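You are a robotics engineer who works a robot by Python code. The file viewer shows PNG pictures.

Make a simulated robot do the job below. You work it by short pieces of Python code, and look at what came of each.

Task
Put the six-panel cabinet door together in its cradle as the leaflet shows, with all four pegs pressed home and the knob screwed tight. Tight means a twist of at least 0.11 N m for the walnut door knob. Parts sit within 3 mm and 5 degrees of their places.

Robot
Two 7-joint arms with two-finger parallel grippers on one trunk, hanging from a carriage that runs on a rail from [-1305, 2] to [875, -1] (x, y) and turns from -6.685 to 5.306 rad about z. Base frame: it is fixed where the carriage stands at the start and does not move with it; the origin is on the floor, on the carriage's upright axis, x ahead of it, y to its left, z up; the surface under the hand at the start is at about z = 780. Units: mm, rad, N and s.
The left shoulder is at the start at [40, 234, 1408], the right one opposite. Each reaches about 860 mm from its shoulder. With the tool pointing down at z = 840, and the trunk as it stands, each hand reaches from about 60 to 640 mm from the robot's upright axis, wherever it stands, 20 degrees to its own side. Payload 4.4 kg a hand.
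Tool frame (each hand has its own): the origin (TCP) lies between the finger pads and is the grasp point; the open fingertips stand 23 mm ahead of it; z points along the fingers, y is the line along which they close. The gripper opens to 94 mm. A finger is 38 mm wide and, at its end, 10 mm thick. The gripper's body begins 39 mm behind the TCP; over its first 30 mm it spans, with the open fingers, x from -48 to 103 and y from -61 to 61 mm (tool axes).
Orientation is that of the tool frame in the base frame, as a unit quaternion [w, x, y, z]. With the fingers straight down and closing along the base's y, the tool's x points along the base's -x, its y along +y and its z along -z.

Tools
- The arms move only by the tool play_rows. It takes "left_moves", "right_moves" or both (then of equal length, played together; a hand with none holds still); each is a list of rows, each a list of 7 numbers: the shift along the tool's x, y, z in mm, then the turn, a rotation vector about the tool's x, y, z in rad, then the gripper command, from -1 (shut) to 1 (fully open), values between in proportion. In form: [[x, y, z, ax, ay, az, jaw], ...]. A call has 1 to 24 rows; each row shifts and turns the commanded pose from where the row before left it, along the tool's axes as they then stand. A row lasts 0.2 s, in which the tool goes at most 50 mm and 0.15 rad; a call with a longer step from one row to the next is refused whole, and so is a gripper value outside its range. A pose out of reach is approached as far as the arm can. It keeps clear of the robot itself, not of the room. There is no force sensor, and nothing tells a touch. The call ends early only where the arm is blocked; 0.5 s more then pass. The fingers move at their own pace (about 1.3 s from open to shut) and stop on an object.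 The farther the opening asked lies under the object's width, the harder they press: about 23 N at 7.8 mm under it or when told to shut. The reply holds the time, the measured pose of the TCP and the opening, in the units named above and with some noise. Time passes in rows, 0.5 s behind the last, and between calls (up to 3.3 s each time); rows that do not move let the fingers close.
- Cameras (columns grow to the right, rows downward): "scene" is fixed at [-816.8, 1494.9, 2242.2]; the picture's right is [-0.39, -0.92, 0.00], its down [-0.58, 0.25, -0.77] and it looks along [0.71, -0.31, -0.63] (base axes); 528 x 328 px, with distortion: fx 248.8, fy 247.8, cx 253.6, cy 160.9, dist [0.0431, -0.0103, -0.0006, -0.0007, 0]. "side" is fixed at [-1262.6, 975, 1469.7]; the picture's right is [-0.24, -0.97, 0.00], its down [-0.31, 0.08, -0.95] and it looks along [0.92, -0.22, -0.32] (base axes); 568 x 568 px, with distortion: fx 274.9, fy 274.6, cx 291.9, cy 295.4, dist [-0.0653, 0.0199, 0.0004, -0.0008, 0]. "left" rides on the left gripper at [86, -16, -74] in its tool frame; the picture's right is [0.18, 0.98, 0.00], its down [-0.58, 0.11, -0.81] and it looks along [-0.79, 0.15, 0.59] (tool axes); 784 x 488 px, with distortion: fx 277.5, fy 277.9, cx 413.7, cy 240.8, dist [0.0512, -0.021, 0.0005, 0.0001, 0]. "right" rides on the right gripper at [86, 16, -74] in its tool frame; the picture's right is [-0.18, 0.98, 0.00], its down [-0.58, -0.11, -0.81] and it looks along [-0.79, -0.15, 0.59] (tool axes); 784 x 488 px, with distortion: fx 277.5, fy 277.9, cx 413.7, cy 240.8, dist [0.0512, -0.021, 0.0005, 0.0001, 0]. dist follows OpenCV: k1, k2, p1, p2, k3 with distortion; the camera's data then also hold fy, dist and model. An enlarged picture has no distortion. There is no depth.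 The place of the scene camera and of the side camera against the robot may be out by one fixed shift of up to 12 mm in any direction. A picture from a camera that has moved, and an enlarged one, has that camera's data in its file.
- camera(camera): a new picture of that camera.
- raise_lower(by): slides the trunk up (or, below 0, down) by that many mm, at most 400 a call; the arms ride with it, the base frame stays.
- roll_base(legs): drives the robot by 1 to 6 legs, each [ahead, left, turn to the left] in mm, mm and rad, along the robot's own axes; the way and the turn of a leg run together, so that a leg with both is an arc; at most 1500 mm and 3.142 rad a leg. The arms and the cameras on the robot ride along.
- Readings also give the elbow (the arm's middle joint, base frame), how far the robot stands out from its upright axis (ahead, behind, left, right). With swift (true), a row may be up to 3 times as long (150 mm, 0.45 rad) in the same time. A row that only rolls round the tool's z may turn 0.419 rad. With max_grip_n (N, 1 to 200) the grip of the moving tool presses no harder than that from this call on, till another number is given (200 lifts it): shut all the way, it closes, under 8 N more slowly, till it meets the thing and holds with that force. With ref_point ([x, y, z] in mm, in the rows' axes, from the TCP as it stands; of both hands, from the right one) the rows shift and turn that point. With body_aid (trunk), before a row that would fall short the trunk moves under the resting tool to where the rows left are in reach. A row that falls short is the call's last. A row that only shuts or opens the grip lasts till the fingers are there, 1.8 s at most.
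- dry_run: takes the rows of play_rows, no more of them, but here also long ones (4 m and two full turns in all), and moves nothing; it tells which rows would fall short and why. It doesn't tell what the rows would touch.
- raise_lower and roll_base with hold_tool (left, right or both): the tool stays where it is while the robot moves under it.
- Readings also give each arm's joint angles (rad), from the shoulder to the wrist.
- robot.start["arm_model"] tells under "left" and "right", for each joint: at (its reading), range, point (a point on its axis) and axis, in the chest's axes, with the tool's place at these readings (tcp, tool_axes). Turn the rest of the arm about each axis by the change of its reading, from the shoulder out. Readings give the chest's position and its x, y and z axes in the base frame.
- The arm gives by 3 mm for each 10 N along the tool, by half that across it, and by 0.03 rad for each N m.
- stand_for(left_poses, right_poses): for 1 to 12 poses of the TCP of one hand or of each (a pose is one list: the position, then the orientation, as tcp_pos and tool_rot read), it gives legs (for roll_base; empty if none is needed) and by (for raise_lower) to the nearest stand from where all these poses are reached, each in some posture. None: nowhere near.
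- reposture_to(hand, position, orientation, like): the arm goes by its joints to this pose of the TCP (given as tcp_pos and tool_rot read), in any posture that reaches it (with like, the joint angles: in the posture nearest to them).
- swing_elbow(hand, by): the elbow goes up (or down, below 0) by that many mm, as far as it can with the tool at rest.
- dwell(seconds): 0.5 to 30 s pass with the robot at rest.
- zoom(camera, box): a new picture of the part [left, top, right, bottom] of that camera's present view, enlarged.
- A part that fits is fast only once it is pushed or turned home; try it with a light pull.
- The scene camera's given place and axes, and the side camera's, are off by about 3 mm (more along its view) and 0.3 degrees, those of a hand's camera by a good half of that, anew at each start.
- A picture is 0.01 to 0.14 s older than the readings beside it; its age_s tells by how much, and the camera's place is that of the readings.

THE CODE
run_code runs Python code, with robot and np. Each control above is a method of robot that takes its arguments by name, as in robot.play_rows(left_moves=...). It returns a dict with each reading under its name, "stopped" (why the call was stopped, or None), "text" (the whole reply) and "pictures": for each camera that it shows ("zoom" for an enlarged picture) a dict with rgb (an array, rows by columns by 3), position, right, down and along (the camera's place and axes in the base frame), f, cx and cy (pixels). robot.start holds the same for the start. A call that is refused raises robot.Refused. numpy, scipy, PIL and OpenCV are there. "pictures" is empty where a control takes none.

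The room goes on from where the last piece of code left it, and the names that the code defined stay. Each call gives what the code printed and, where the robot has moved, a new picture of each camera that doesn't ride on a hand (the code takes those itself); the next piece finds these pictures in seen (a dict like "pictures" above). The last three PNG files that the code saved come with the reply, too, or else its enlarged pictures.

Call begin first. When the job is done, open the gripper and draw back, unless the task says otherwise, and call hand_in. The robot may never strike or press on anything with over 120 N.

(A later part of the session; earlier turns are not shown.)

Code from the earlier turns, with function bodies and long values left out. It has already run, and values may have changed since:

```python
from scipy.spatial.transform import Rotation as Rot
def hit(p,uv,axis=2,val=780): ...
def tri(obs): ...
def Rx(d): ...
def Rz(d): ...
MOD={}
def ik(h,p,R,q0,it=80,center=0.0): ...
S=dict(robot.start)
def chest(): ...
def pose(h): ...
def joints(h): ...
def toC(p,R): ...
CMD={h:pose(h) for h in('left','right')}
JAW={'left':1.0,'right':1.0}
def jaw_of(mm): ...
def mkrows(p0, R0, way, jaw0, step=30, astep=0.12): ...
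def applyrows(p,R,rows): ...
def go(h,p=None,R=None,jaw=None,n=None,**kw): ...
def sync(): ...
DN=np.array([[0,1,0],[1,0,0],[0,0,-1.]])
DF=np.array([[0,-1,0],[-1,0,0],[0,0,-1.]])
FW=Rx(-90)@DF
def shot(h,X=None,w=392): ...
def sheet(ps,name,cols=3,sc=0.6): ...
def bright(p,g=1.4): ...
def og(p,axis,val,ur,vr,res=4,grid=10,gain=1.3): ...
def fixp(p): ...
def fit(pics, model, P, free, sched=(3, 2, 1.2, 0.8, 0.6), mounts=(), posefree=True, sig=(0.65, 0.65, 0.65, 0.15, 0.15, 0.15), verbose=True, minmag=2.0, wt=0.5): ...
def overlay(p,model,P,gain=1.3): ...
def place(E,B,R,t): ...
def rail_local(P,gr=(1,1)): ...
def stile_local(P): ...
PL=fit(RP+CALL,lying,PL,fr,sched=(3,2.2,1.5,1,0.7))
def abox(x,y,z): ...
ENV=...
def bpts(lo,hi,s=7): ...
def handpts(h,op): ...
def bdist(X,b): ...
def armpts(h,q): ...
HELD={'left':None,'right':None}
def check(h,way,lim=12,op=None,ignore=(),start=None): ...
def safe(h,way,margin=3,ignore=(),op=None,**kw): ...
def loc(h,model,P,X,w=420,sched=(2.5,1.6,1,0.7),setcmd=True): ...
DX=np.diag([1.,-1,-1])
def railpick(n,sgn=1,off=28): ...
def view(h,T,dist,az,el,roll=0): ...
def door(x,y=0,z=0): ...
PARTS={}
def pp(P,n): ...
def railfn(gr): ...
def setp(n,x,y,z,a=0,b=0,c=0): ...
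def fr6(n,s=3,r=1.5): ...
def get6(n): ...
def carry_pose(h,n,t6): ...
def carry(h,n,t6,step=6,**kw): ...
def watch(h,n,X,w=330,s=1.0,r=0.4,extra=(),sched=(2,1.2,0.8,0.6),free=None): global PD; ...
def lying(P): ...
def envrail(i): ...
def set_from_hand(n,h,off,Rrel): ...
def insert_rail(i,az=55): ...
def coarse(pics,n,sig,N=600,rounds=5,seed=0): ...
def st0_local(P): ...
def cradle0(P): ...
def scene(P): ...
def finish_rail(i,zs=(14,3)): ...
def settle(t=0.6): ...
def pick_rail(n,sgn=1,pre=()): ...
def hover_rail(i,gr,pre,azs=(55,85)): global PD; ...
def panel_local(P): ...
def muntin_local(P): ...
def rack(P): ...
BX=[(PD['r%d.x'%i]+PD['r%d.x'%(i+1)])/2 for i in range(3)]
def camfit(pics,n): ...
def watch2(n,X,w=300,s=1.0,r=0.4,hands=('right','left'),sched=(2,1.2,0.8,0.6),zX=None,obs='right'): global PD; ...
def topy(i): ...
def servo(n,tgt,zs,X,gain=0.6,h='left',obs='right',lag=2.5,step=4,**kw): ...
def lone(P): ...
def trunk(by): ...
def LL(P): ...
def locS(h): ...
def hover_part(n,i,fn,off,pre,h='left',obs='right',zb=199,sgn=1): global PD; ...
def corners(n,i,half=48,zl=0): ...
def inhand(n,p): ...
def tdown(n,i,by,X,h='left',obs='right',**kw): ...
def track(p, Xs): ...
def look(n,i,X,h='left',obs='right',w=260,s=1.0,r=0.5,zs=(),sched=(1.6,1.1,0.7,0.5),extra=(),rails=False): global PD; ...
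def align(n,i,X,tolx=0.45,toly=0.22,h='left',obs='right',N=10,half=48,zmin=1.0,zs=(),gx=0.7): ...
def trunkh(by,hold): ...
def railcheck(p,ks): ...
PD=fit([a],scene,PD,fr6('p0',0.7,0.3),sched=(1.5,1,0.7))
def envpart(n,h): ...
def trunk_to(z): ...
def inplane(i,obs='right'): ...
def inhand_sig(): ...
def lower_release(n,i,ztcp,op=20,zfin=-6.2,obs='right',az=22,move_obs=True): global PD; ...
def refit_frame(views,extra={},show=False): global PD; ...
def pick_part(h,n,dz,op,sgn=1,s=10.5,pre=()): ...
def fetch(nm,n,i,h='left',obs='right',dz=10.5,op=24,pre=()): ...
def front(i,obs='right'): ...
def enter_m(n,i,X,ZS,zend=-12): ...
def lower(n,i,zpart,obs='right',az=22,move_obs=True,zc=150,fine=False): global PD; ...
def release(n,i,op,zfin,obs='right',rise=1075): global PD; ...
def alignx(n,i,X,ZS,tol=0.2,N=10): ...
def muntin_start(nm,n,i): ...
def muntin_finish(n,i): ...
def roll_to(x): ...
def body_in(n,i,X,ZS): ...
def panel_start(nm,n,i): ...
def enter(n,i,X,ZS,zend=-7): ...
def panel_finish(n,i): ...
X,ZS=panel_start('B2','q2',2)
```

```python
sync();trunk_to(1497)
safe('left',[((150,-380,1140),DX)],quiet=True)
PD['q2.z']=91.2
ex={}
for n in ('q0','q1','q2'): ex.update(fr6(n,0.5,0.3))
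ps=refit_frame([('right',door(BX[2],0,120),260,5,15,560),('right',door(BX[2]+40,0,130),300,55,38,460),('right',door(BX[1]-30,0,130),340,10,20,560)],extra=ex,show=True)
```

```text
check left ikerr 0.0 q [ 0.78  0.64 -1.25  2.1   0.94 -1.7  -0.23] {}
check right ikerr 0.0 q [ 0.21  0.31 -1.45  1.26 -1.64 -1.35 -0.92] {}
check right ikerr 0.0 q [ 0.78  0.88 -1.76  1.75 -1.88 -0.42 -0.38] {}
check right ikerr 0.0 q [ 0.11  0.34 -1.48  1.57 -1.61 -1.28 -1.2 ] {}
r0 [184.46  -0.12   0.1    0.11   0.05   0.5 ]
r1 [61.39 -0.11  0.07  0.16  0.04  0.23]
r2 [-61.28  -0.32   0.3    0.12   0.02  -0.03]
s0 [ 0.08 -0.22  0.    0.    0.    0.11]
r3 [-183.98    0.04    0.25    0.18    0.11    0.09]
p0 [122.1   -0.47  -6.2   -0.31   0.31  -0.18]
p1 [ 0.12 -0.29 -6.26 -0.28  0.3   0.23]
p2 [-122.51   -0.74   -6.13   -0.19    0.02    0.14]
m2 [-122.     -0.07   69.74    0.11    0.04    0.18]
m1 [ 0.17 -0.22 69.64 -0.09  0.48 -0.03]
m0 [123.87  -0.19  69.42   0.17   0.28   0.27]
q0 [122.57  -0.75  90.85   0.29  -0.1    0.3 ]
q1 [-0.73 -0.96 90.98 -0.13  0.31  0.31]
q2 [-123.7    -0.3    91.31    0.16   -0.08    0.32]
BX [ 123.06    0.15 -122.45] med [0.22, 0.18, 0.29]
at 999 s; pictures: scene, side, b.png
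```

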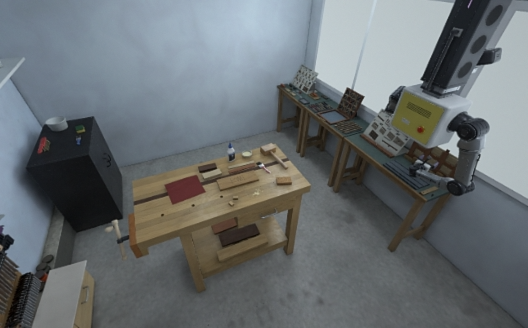

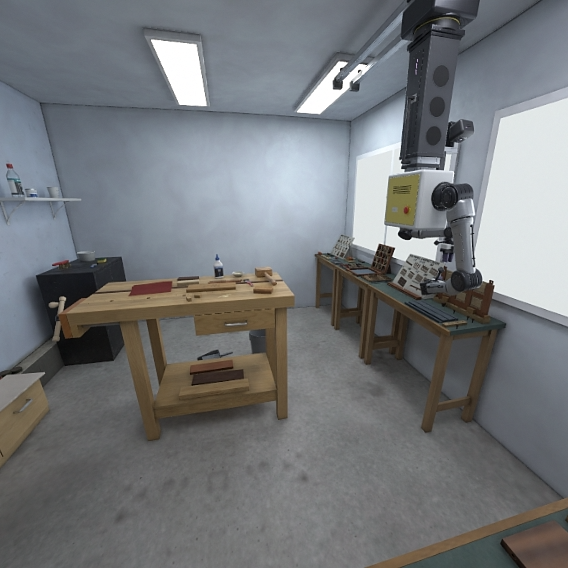

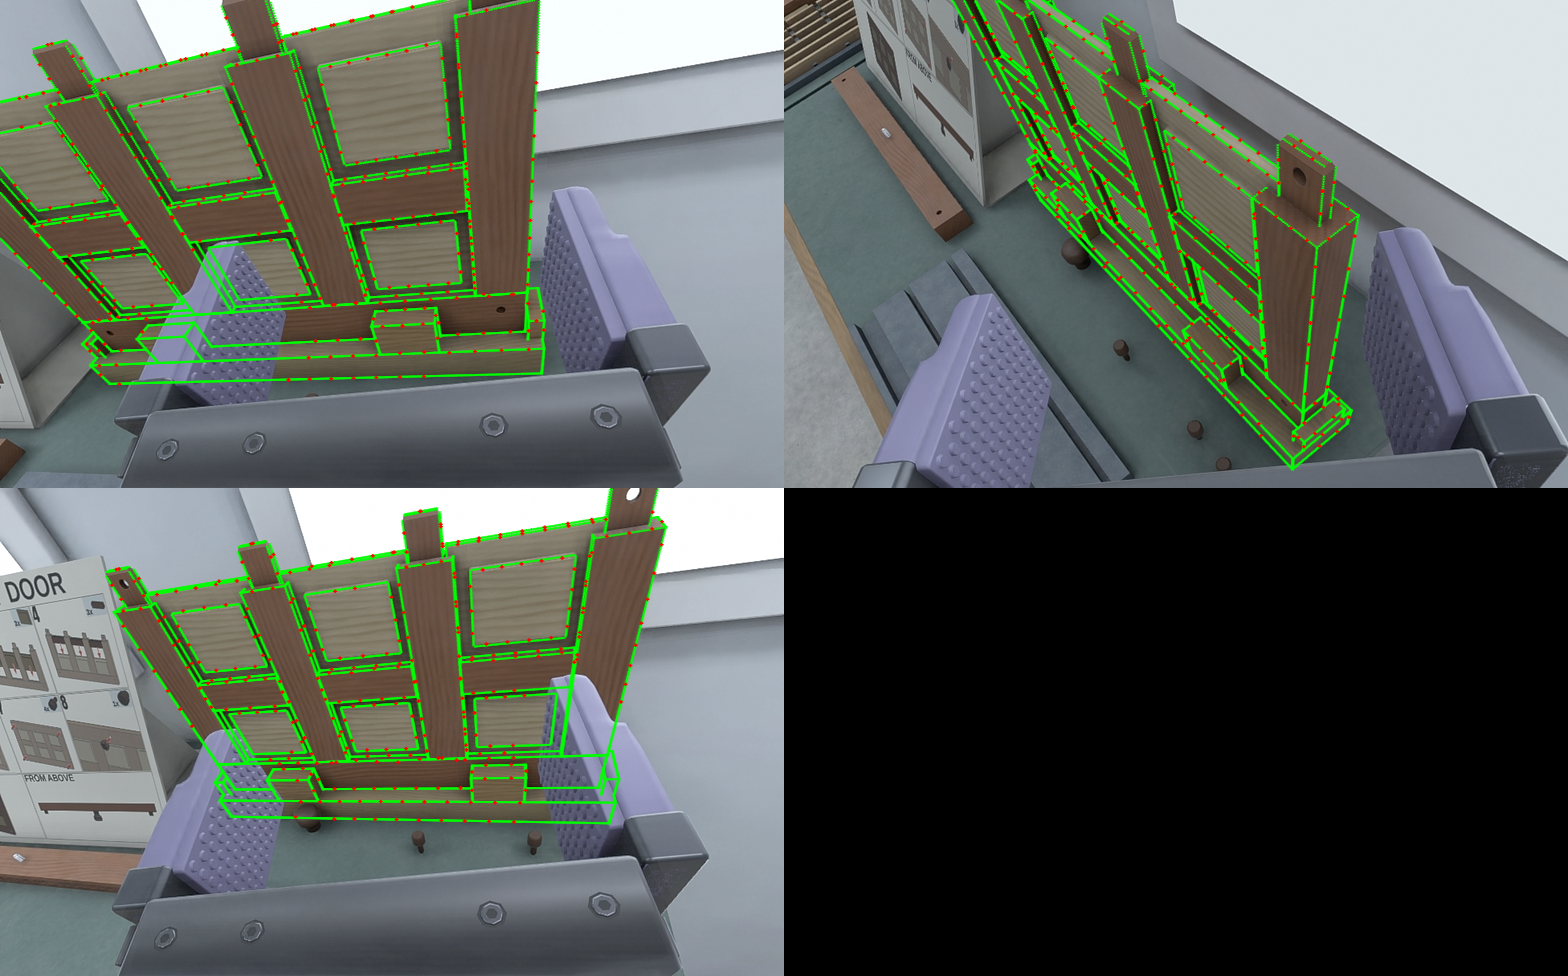

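```python
DXm=Rz(180)@DX
print(DX,DXm,DN,DF,FW,sep='\n')
print(S['robot x, y, heading'],chest(),S['trunk travel left (down, up)'])
print(MOD['right']['rng'].round(2).tolist(),MOD['left']['rng'].round(2).tolist())
for k in ('leaflet','kumiko','kumiko2','bench2','bench2b','topstile'): print(k,ENV[k][1:], )
bx=S['robot x, y, heading'][0]
def iktest(h,way,q=None,center=0.0):
    q=joints(h) if q is None else q
    p,R=CMD[h]
    for w in way:
        rows,_,_,_=mkrows(p,R,[w],JAW[h],15,0.08);me=0
        for r in rows:
            p,R=applyrows(p,R,[r]);q,e,er=ik(h,*toC(p,R),q,it=15);me=max(me,e+er*100)
        print('  ',np.round(w[0]),'err %.1f'%me,q.round(2))
for nm,R0 in(('cam -x',DXm),('cam +x',DX)):
    print(nm)
    iktest('right',[((bx-120,-330,1080),DF),((bx-120,-390,950),R0),((bx-120,-390,810),R0),((bx-120,-350,1000),R0),((bx-50,-420,1050),Rx(-90)@R0)])
```

```text
[[ 1.  0.  0.]
 [ 0. -1.  0.]
 [ 0.  0. -1.]]
[[-1.  0.  0.]
 [ 0.  1.  0.]
 [ 0.  0. -1.]]
[[ 0.  1.  0.]
 [ 1.  0.  0.]
 [ 0.  0. -1.]]
[[ 0. -1.  0.]
 [-1.  0.  0.]
 [ 0.  0. -1.]]
[[ 0. -1.  0.]
 [-0.  0. -1.]
 [ 1.  0. -0.]]
[30.9, -2.0, -1.594] (array([  35. ,   -0.1, 1499. ]), array([[-0.02,  1.  ,  0.  ],
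       [-1.  , -0.02,  0.  ],
       [ 0.  ,  0.  ,  1.  ]])) [-716.0, 54.0]
[[-1.15, 2.97], [-0.4, 2.57], [-2.57, 2.57], [0.03, 2.51], [-2.86, 2.86], [-2.01, 2.01], [-3.0, 3.0]] [[-1.15, 2.97], [-0.4, 2.57], [-2.57, 2.57], [0.03, 2.51], [-2.86, 2.86], [-2.01, 2.01], [-3.0, 3.0]]
leaflet (array([   0., -428.,  780.]), (376, -30, 0), (795, 0, 312))
kumiko (array([0., 0., 0.]), (830, -660, 780), (1500, -216, 830))
kumiko2 (array([0., 0., 0.]), (980, -660, 780), (1500, -420, 1120))
bench2 (array([0., 0., 0.]), (-2000, -660, 740), (-560, -216, 830))
bench2b (array([0., 0., 0.]), (-2000, -660, 740), (-560, -420, 1120))
topstile (array([0., 0., 0.]), (363, -415, 780), (770, -370, 803))
cam -x
   [ -89. -330. 1080.] err 0.0 [ 0.33  0.5  -0.94  2.09  0.58 -1.83 -2.08]
   [ -89. -390.  950.] err 0.0 [ 0.12  0.16 -0.55  1.58  0.2  -1.6  -1.05]
   [ -89. -390.  810.] err 0.0 [ 0.2   0.06 -0.58  1.    0.18 -1.14 -1.11]
   [ -89. -350. 1000.] err 0.0 [ 0.04  0.2  -0.55  1.84  0.19 -1.76 -1.  ]
   [ -19. -420. 1050.] err 0.0 [-0.1   0.13 -0.74  1.6  -1.69 -0.73  0.2 ]
cam +x
   [ -89. -330. 1080.] err 0.0 [ 0.33  0.5  -0.94  2.09  0.58 -1.83 -2.08]
   [ -89. -390.  950.] err 8.0 [ 1.34  0.19 -2.54  1.58  1.14 -0.6  -2.97]
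   [ -89. -390.  810.] err 73.5 [ 0.99  0.05 -2.54  0.99  1.45 -0.43 -2.97]
   [ -89. -350. 1000.] err 73.3 [ 1.41  0.27 -2.5   1.84  0.99 -0.73 -2.82]
   [ -19. -420. 1050.] err 0.2 [ 1.08  0.04 -2.54  1.6  -0.35 -1.96 -2.25]
at 999 s; pictures: none, as the robot has not moved
```

```python
sync()
safe('right',[((bx-130,-300,1090),DF)],quiet=True)
safe('left',[((bx+200,-330,1140),DX)],quiet=True)
roll_to(640)
safe('right',[((521,-385,960),DXm,jaw_of(56))],quiet=True);settle()
pa=fixp(shot('right',(566,-392,800),500))
safe('left',[view('left',(600,-392,795),330,-25,55)],quiet=True);settle()
pb=fixp(shot('left',(566,-392,800),520))
PL=fit([pa,pb],lying,PL,{'Sx':2,'Sy':2,'Sa':0.5})
sheet([overlay(x,lying,PL) for x in(pa,pb)],'a.png',2,1)
```

```text
check right ikerr 0.0 q [ 0.27  0.54 -0.93  2.2   0.56 -1.87 -2.06] {}
check left ikerr 0.0 q [ 0.68  0.9  -1.23  2.29  0.92 -1.61 -0.26] {}
None [648.7, -1.9, -1.596]
check right ikerr 0.0 q [ 0.11  0.18 -0.55  1.64  0.21 -1.63 -1.04] {}
check left ikerr 0.0 q [ 0.7   0.34 -2.31  1.78 -0.68 -1.46 -1.08] {}
n [177, 132] med mm [0.03, 0.09]
{'Sx': '566.80±0.72', 'Sy': '-371.61±0.53', 'Sa': '-0.77±0.11'}
at 1018 s; pictures: scene, side, a.png
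```

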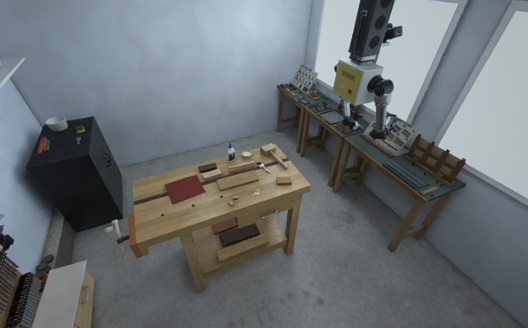

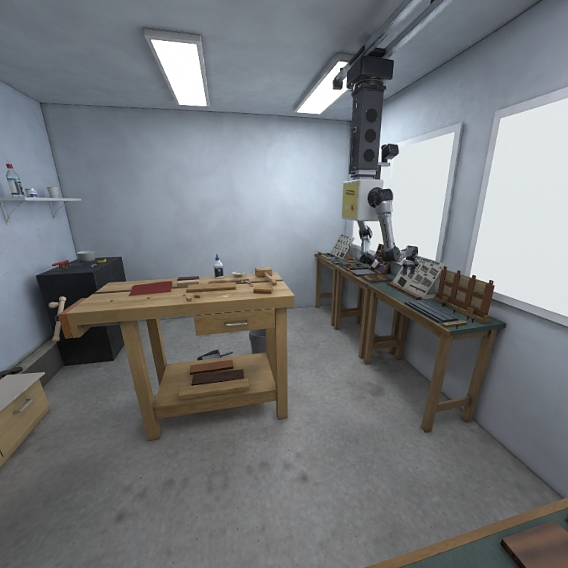

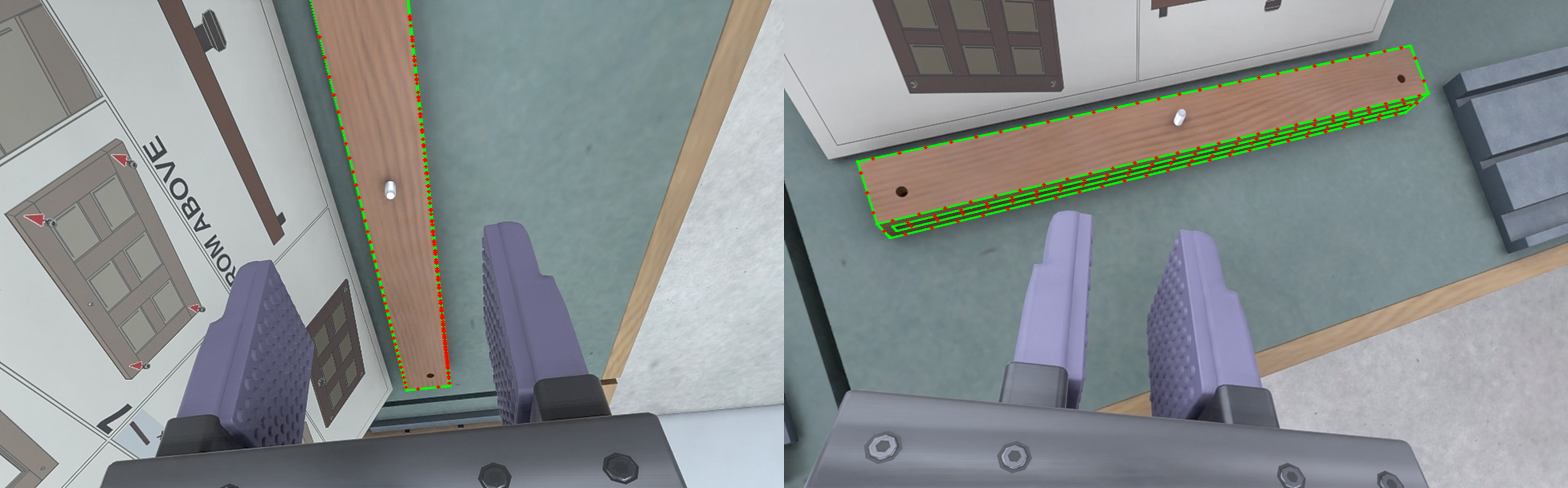

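```python
for p,uvs in((pa,[(252,0),(300,130),(392,390)]),(pb,[(831-784,160),(1100-784,100),(1380-784,41)])):
    for uv in uvs: print(hit(p,uv,2,780.4))
za=fixp(shot('right',(566,-392,808),131));zb=fixp(shot('left',(566,-392,808),131))
sheet([bright(za,1.2),bright(zb,1.2)],'a.png',2,1)
og(pa,2,801.9,(540,600),(-420,-365),res=8,grid=5).save('b.png') if hasattr(og(pa,2,801.9,(540,600),(-420,-365),res=8,grid=5),'save') else print(type(og(pa,2,801.9,(540,600),(-420,-365),res=8,grid=5)))
```

```text
[ 479.61 -439.68  780.4 ]
[ 537.49 -437.67  780.4 ]
[ 797.52 -432.61  780.4 ]
[ 788.53 -432.71  780.4 ]
[ 605.61 -433.4   780.4 ]
[ 361.83 -431.46  780.4 ]
at 1018 s; pictures: a.png, b.png
```

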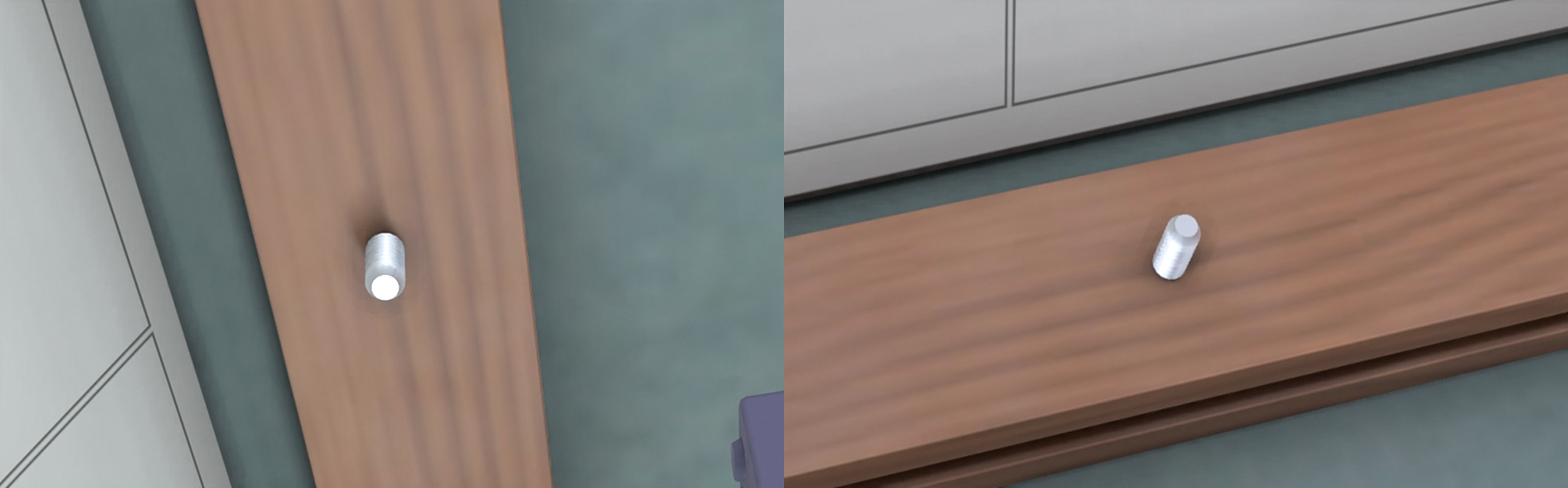

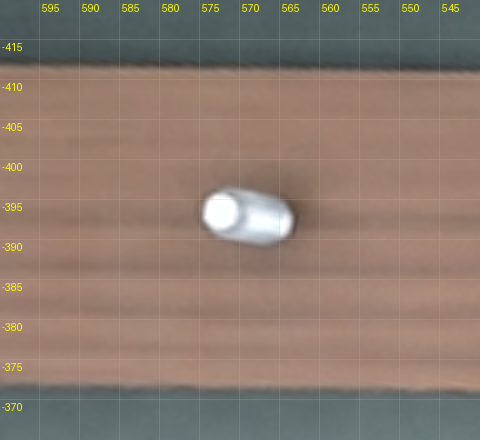

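```python
for z_,p_ in((za,pa),(zb,pb)): z_['d']=p_['d'].copy();fixp(z_)
Xs,r_=tri([(za,(385,287)),(zb,(402,225.5))]);print(Xs,r_)
RS=Rz(PL['Sa']);S0=np.array([PL['Sx'],PL['Sy'],780.4+10.75]);print('stud in stile',RS.T@(Xs-S0))
G=S0+RS@[-46,-20+2.5,0];Rg=RS@DXm
safe('right',[((G[0],G[1],850),Rg,jaw_of(54))],quiet=True,step=15);settle()
p=loc('right',lying,PL,(566,-392,800),500)
safe('right',[((G[0],G[1],830),Rg)],quiet=True,step=8,margin=1);settle()
p=loc('right',lying,PL,(566,-392,800),600)
q=fixp(shot('left',(520,-392,810),200))
sheet([overlay(p,lying,PL),bright(q,1.2)],'a.png',2,1);print(G)
```

```text
[ 566.47 -392.35  811.68] [0.07, 0.07]
stud in stile [ -0.05 -20.75  20.53]
check right ikerr 0.0 q [ 0.15  0.12 -0.58  1.22  0.19 -1.29 -1.07] {}
n [194] med mm [0.04]
{}
loc right [ 520.87 -387.77  851.62] vs cmd [0.3  0.72 1.62] [ 0.24 -0.16 -0.16] d [ 0.    0.23  0.53  0.06 -0.    0.03]
check right ikerr 0.0 q [ 0.17  0.1  -0.59  1.12  0.19 -1.22 -1.08] {('finger', 'topstile'): (4.0, [521.0, -388.0, 830.0])}
n [122] med mm [0.1]
{}
loc right [ 520.61 -387.4   830.1 ] vs cmd [0.04 1.09 0.1 ] [-0.37 -0.03  0.43] d [ 0.01  0.81  0.77  0.08 -0.02  0.09]
[ 520.57 -388.49  791.15]
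at 1022 s; pictures: scene, side, a.png
```

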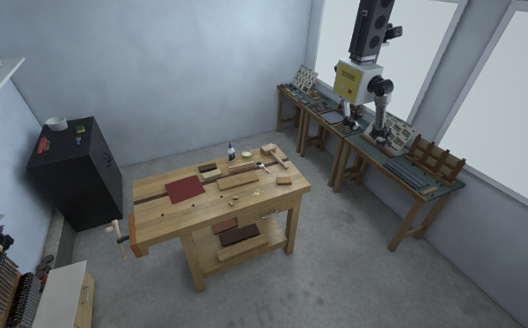

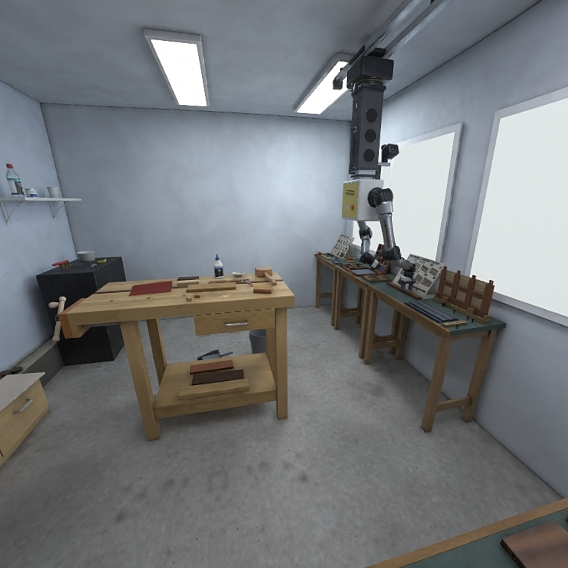

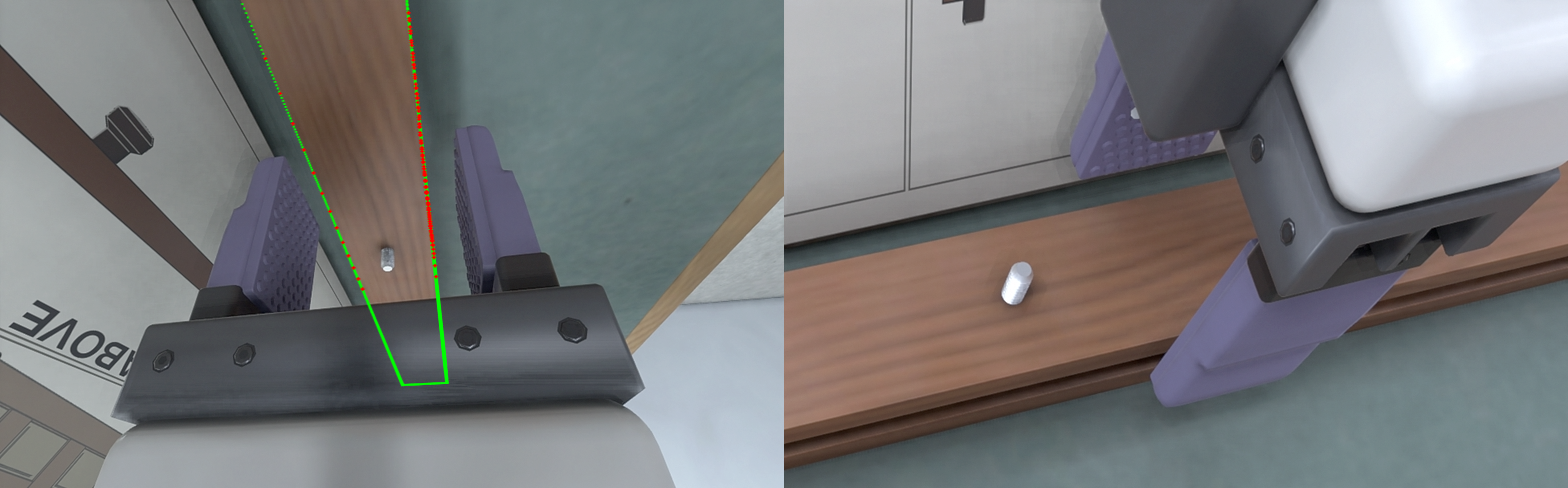

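```python
go('right',(G[0],G[1],806.5),Rg,step=6);settle()
go('right',jaw=jaw_of(42),n=3,quiet=True)
go('right',jaw=-1,n=3,max_grip_n=200);settle()
pr_,Rr_=pose('right')
go('right',(G[0],G[1]+4,830),Rg,step=5);settle()
q=fixp(shot('left',(566,-392,810),520));p=fixp(shot('right',(566,-392,800),600))
sheet([bright(p,1.2),bright(q,1.2)],'a.png',2,1)
```

```text
right at [ 521.4 -390.2  804.4] err [ 0.83 -1.71 -2.1 ] [ 0.11 -0.   -0.03] open 54.2 q [ 0.21  0.07 -0.59  0.97  0.2  -1.12 -1.09] t 1023.3
right at [ 521.6 -390.4  804.7] err [ 1.03 -1.91 -1.8 ] [ 0.23  0.46 -0.03] open 40.1 q [ 0.21  0.07 -0.6   0.97  0.19 -1.12 -1.09] t 1026.5
right at [ 519.9 -385.4  828.5] err [-0.67 -0.91 -1.5 ] [ 0.12  0.11 -0.03] open 39.9 q [ 0.17  0.1  -0.6   1.12  0.19 -1.21 -1.07] t 1028.4
at 1029 s; pictures: scene, side, a.png
```

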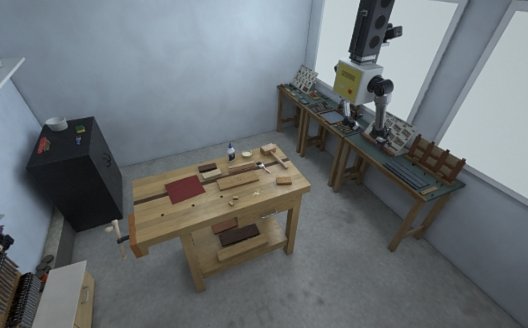

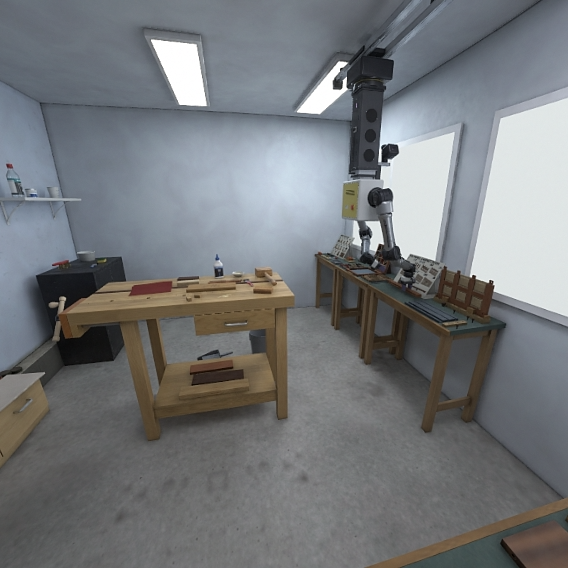

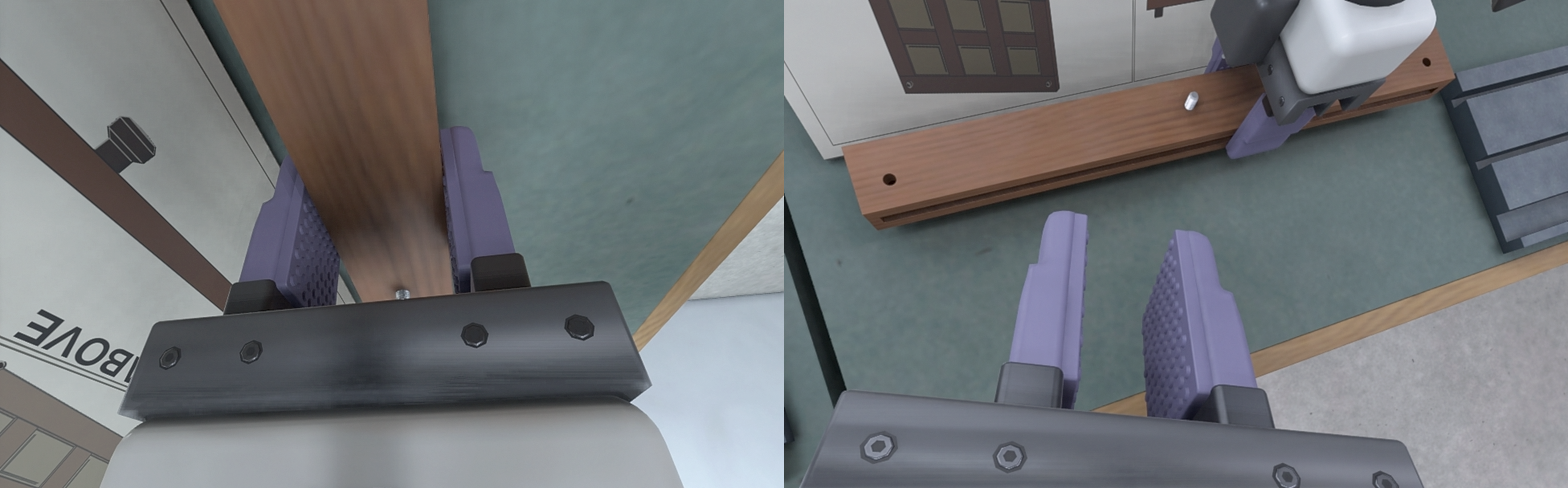

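```python
PARTS['s1']=stile_local
RrelR=DXm.T@Rx(90)
set_from_hand('s1','right',(-46,20,13.5),RrelR)
def only(*ns):
    def m(P):
        E=[];B=[]
        for n in ns:
            e,b=place(*PARTS[n](P),*pp(P,n));E+=e;B+=b
        return np.array(E),B
    return m
MS=only('s1')
PD=fit([p,q],MS,PD,fr6('s1',2,1))
def inh(n,p,Rrel):
    R,t=pp(PD,n);return np.r_[p['Rte'].T@(t-p['tcpe']),np.degrees(Rot.from_matrix(p['Rte'].T@R@Rrel.T).as_rotvec())]
print(inh('s1',p,RrelR))
del ENV['topstile']
HELD['right']=bpts((-46-203,-20,2.5),(-46+203,20,24.5),8)
safe('left',[((800,-330,1150),DX,jaw_of(44))],quiet=True)
RH=Rx(-90)@DXm
safe('right',[((521,-370,900),Rg),((540,-360,980),DXm),((600,-410,1020),RH)],step=15,astep=0.08);settle()
```

```text
init s1 [451.56 151.81 -34.76  90.11  -0.47  -0.65]
n [8, 107] med mm [0.1, 0.09]
{'s1.x': '451.27±0.80', 's1.y': '151.10±0.53', 's1.z': '-36.55±0.70', 's1.a': '90.01±0.36', 's1.b': '-0.48±0.16', 's1.c': '-0.83±0.29'}
[-45.78  19.59  15.51   0.06   0.06   0.  ]
check left ikerr 0.0 q [ 0.46  0.67 -0.96  2.29  0.81 -1.89 -0.33] {}
check right ikerr 0.0 q [-0.08  0.14 -0.81  1.5  -1.75 -0.81  0.32] {}
right at [ 599.2 -412.3 1019.4] err [-0.8 -2.3 -0.6] [-0.  0. -0.] open 39.9 q [-0.07  0.14 -0.81  1.49 -1.75 -0.81  0.33] t 1041.0
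at 1042 s; pictures: scene, side
```

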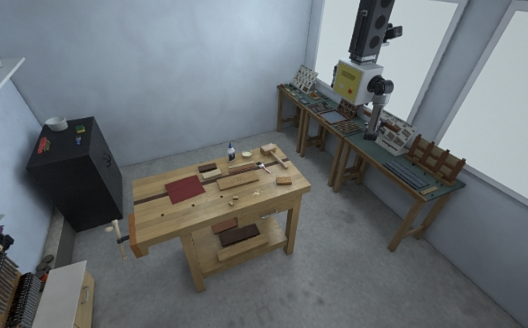

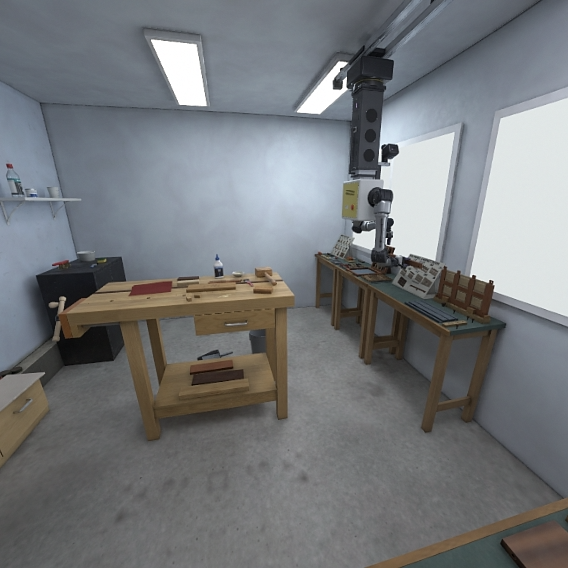

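```python
set_from_hand('s1','right',(-45.8,19.6,15),RrelR)
Rs,ts=pp(PD,'s1');print(ts)
safe('left',[((760,-400,1130),DX),(ts+[0,0,110],DX,jaw_of(50))],step=15);settle()
pl=fixp(shot('left',ts+[-20,0,40],600));pr=fixp(shot('right',ts+[0,0,20],600))
PD=fit([pl,pr],MS,PD,fr6('s1',2,1))
print(inh('s1',pr,RrelR),inh('s1',pl,DX.T))
sheet([overlay(x,MS,PD) for x in(pl,pr)],'a.png',2,1)
```

```text
init s1 [530.25  90.31 150.21   0.08   0.08   0.01]
[ 644.65 -427.54  999.81]
check left ikerr 0.0 q [ 0.72  0.26 -1.17  1.73  0.77 -1.77 -0.33] {}
left at [ 642.1 -428.7 1108.8] err [-2.55 -1.16 -1.01] [-0.11  0.34  0.  ] open 50.1 q [ 0.73  0.26 -1.17  1.72  0.78 -1.76 -0.33] t 1045.0
n [39, 11] med mm [0.07, 0.08]
{'s1.x': '530.25±2.00', 's1.y': '91.17±0.56', 's1.z': '149.11±0.65', 's1.a': '-1.15±0.29', 's1.b': '0.16±0.29', 's1.c': '0.30±0.16'}
[-46.47  19.9   15.51   1.27  -0.2   -0.21] [  2.25  -2.67 110.2   -1.08   0.21  -0.29]
at 1046 s; pictures: scene, side, a.png
```

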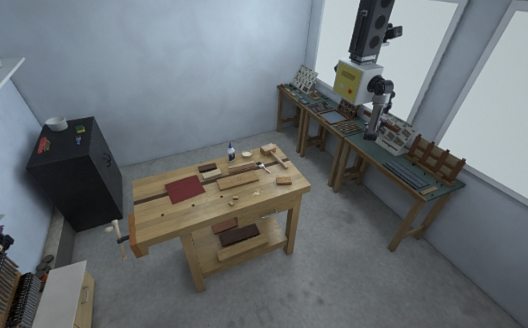

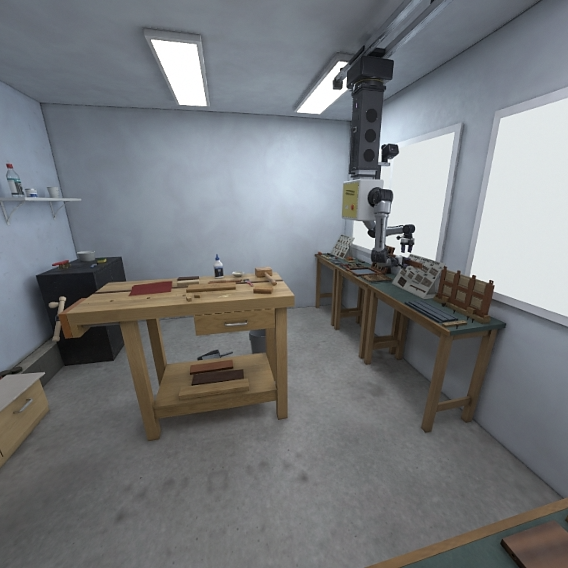

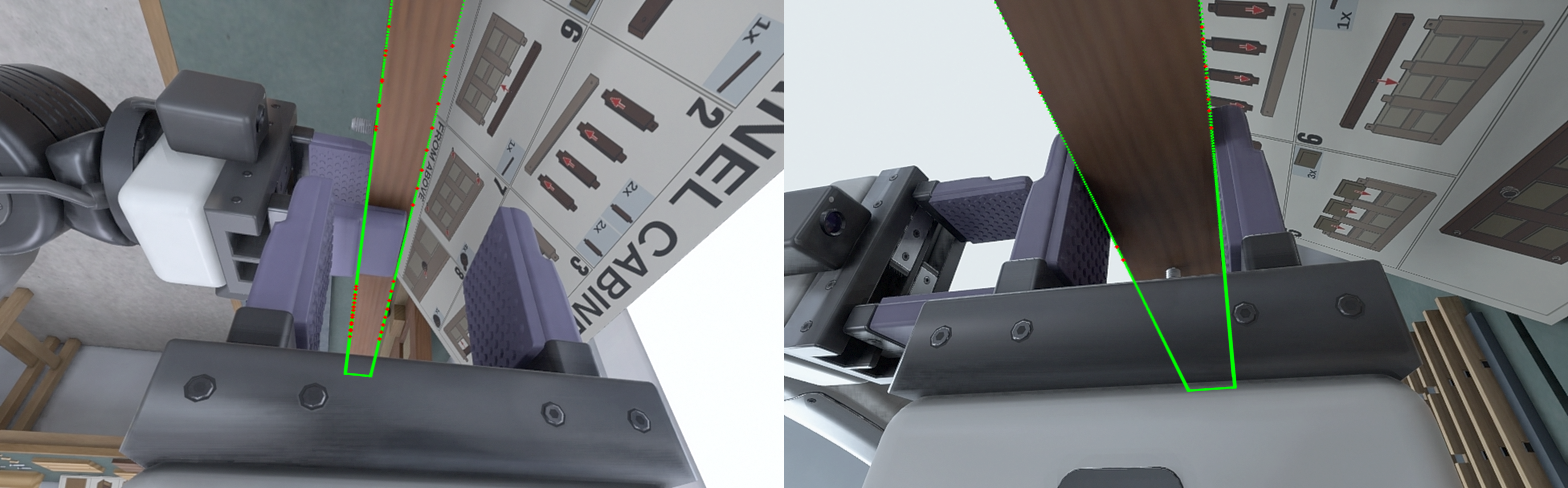

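```python
PD['s1.a']=-0.3;PD['s1.y']=90.8
Rs,ts=pp(PD,'s1');CMD['left']=(pl['tcpe'].copy(),pl['Rte'].copy())
Rg2=Rs@DX;tg=ts+Rs@[5,0,49.8]
safe('left',[(tg+[0,0,22],Rg2,jaw_of(32))],step=8,margin=1);settle()
pl=fixp(shot('left',ts+[0,0,40],500));PD=fit([pl,pr],MS,PD,{'s1.y':0.5,'s1.z':0.5,'s1.c':0.2})
print(inh('s1',pl,DX.T))
check('left',[(tg,Rg2)])
sheet([overlay(pl,MS,PD),bright(shot('right',ts+[0,0,40],400),1.3)],'a.png',2,1)
```

```text
check left ikerr 0.0 q [ 0.68  0.27 -1.2   1.67  0.73 -1.68 -0.36] {('finger', 'otherhand'): (6.5, [648.0, -427.0, 1080.0])}
left at [ 651.6 -425.7 1071.4] err [1.81 1.07 0.89] [ 0.07 -0.16  0.24] open 32.1 q [ 0.69  0.27 -1.2   1.67  0.73 -1.68 -0.35] t 1047.1
n [31, 11] med mm [0.14, 0.11]
{'s1.y': '91.06±0.36', 's1.z': '149.00±0.37', 's1.c': '0.23±0.15'}
[-7.2  -0.26 73.12  0.07 -0.32  0.24]
check left ikerr 0.0 q [ 0.67  0.26 -1.22  1.62  0.71 -1.62 -0.38] {('finger', 'otherhand'): (6.8, [650.0, -427.0, 1049.0])}
at 1048 s; pictures: scene, side, a.png
```

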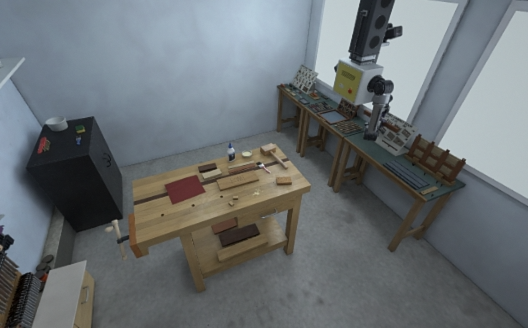

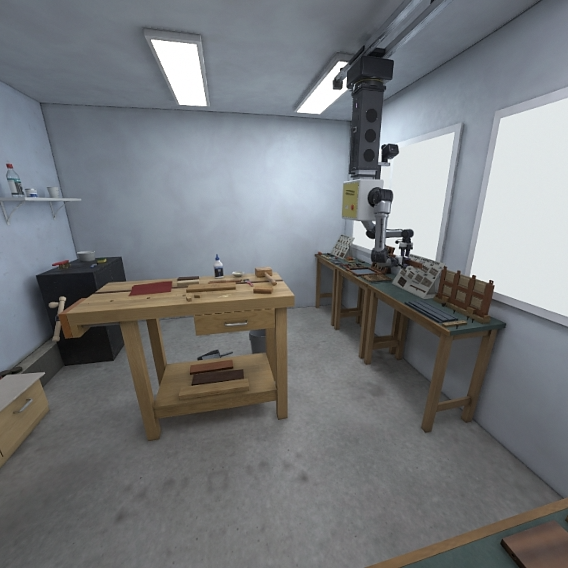

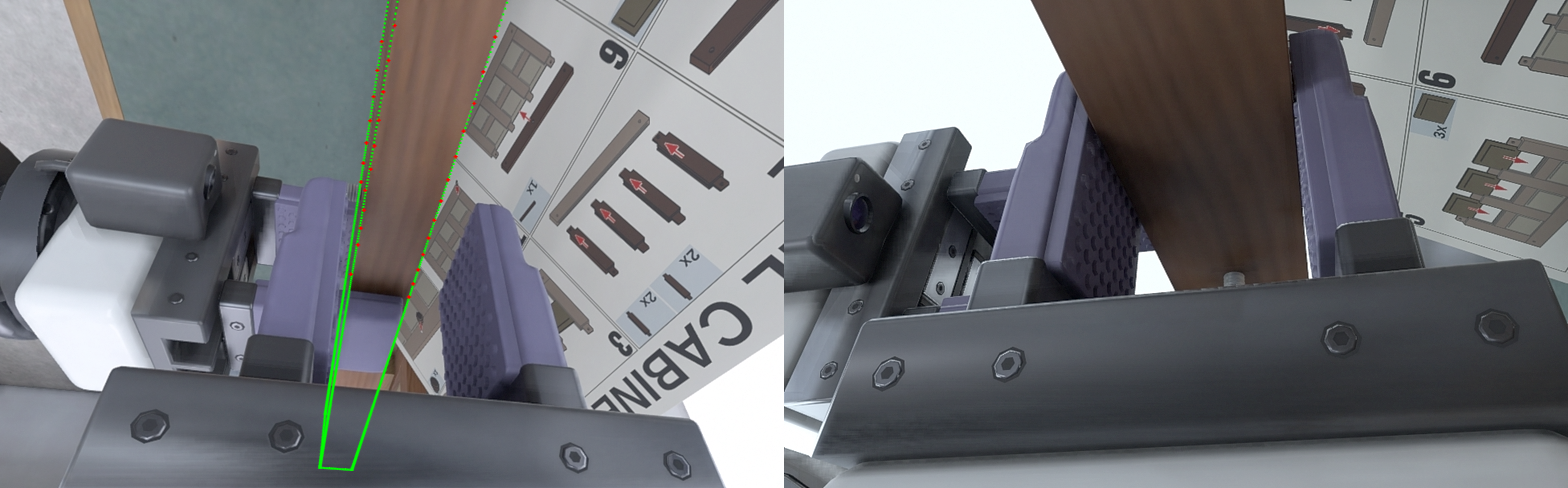

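```python
go('left',CMD['left'][0]+[-2,0.2,-22],step=5);settle()
pl=fixp(shot('left',ts+[0,0,40],500));fit([pl],MS,PD,{});print(inh('s1',pl,DX.T))
a=bright(shot('right',ts+[0,11,28],200),1.5)
sheet([overlay(pl,MS,PD),a],'a.png',2,1)
```

```text
left at [ 648.3 -426.6 1049.7] err [ 0.51 -0.03  1.19] [ 0.19 -0.28  0.24] open 32.1 q [ 0.67  0.26 -1.22  1.61  0.7  -1.63 -0.37] t 1049.1
n [38] med mm [0.1]
{}
[-4.41 -0.34 50.63  0.17 -0.39  0.25]
at 1050 s; pictures: scene, side, a.png
```

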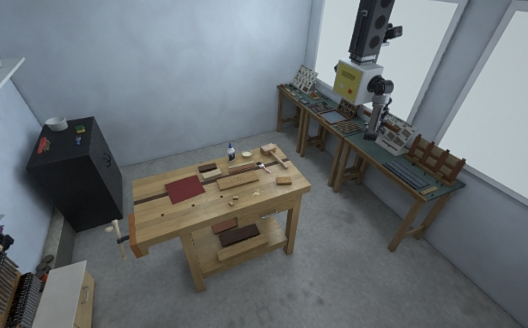

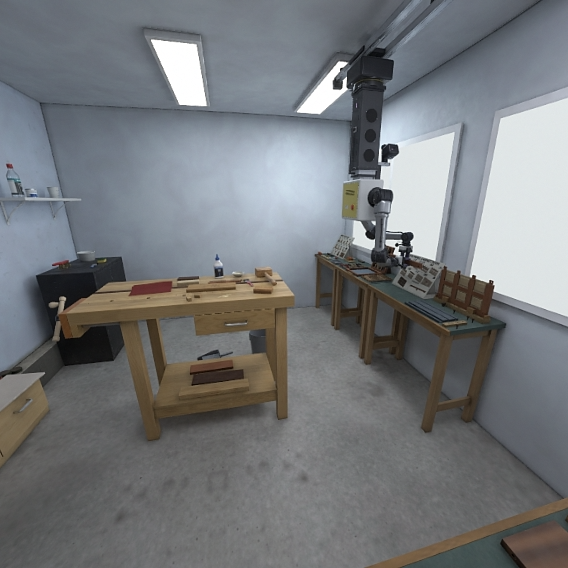

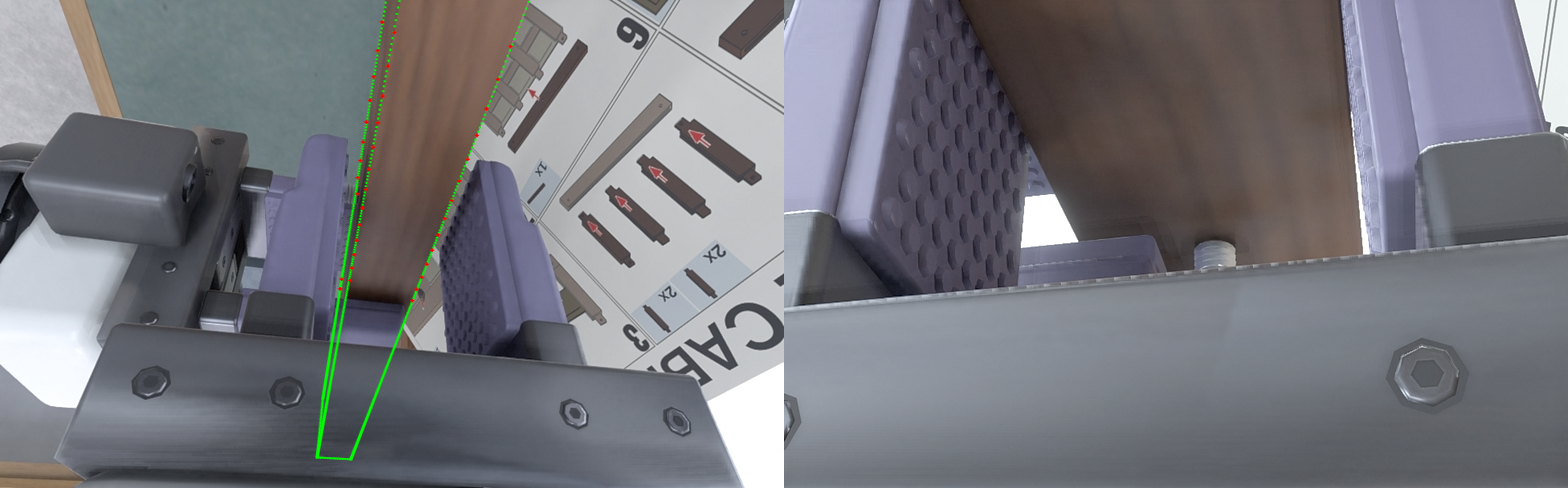

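```python
go('left',CMD['left'][0]+[0,0.3,-2],n=2);settle()
go('left',jaw=jaw_of(24),n=2,quiet=True);go('left',jaw=-1,n=3,max_grip_n=200);settle()
a=bright(shot('right',ts+[0,11,28],200),1.5);print(S['left_opening'])
if 19<S['left_opening']<23:
    go('right',jaw=jaw_of(50),n=3);settle()
pl=fixp(shot('left',ts+[0,0,40],500));pr=fixp(shot('right',ts+[0,0,20],600))
PD=fit([pl,pr],MS,PD,{'s1.y':0.7,'s1.z':0.7,'s1.b':0.7,'s1.c':0.3});print(inh('s1',pl,DX.T))
sheet([overlay(pl,MS,PD),overlay(pr,MS,PD),a],'a.png',2,1)
```

```text
left at [ 649.2 -424.9 1047.6] err [1.41 1.37 1.09] [ 0.07 -0.16  0.24] open 32.1 q [ 0.67  0.26 -1.22  1.61  0.7  -1.63 -0.37] t 1050.3
left at [ 649.4 -425.3 1047.2] err [1.61 0.97 0.69] [ 0.19 -0.16  0.24] open 21.9 q [ 0.67  0.26 -1.22  1.61  0.7  -1.62 -0.38] t 1052.8
21.9
right at [ 599.1 -413.  1017.8] err [-0.9 -3.  -2.2] [-0.    0.08  0.08] open 49.7 q [-0.07  0.15 -0.81  1.49 -1.75 -0.81  0.33] t 1054.6
n [14, 25] med mm [0.11, 0.16]
{'s1.y': '91.34±0.42', 's1.z': '148.15±0.45', 's1.b': '-0.10±0.21', 's1.c': '0.19±0.19'}
[-5.86  0.02 48.01 -0.05 -0.09  0.27]
at 1055 s; pictures: scene, side, a.png
```

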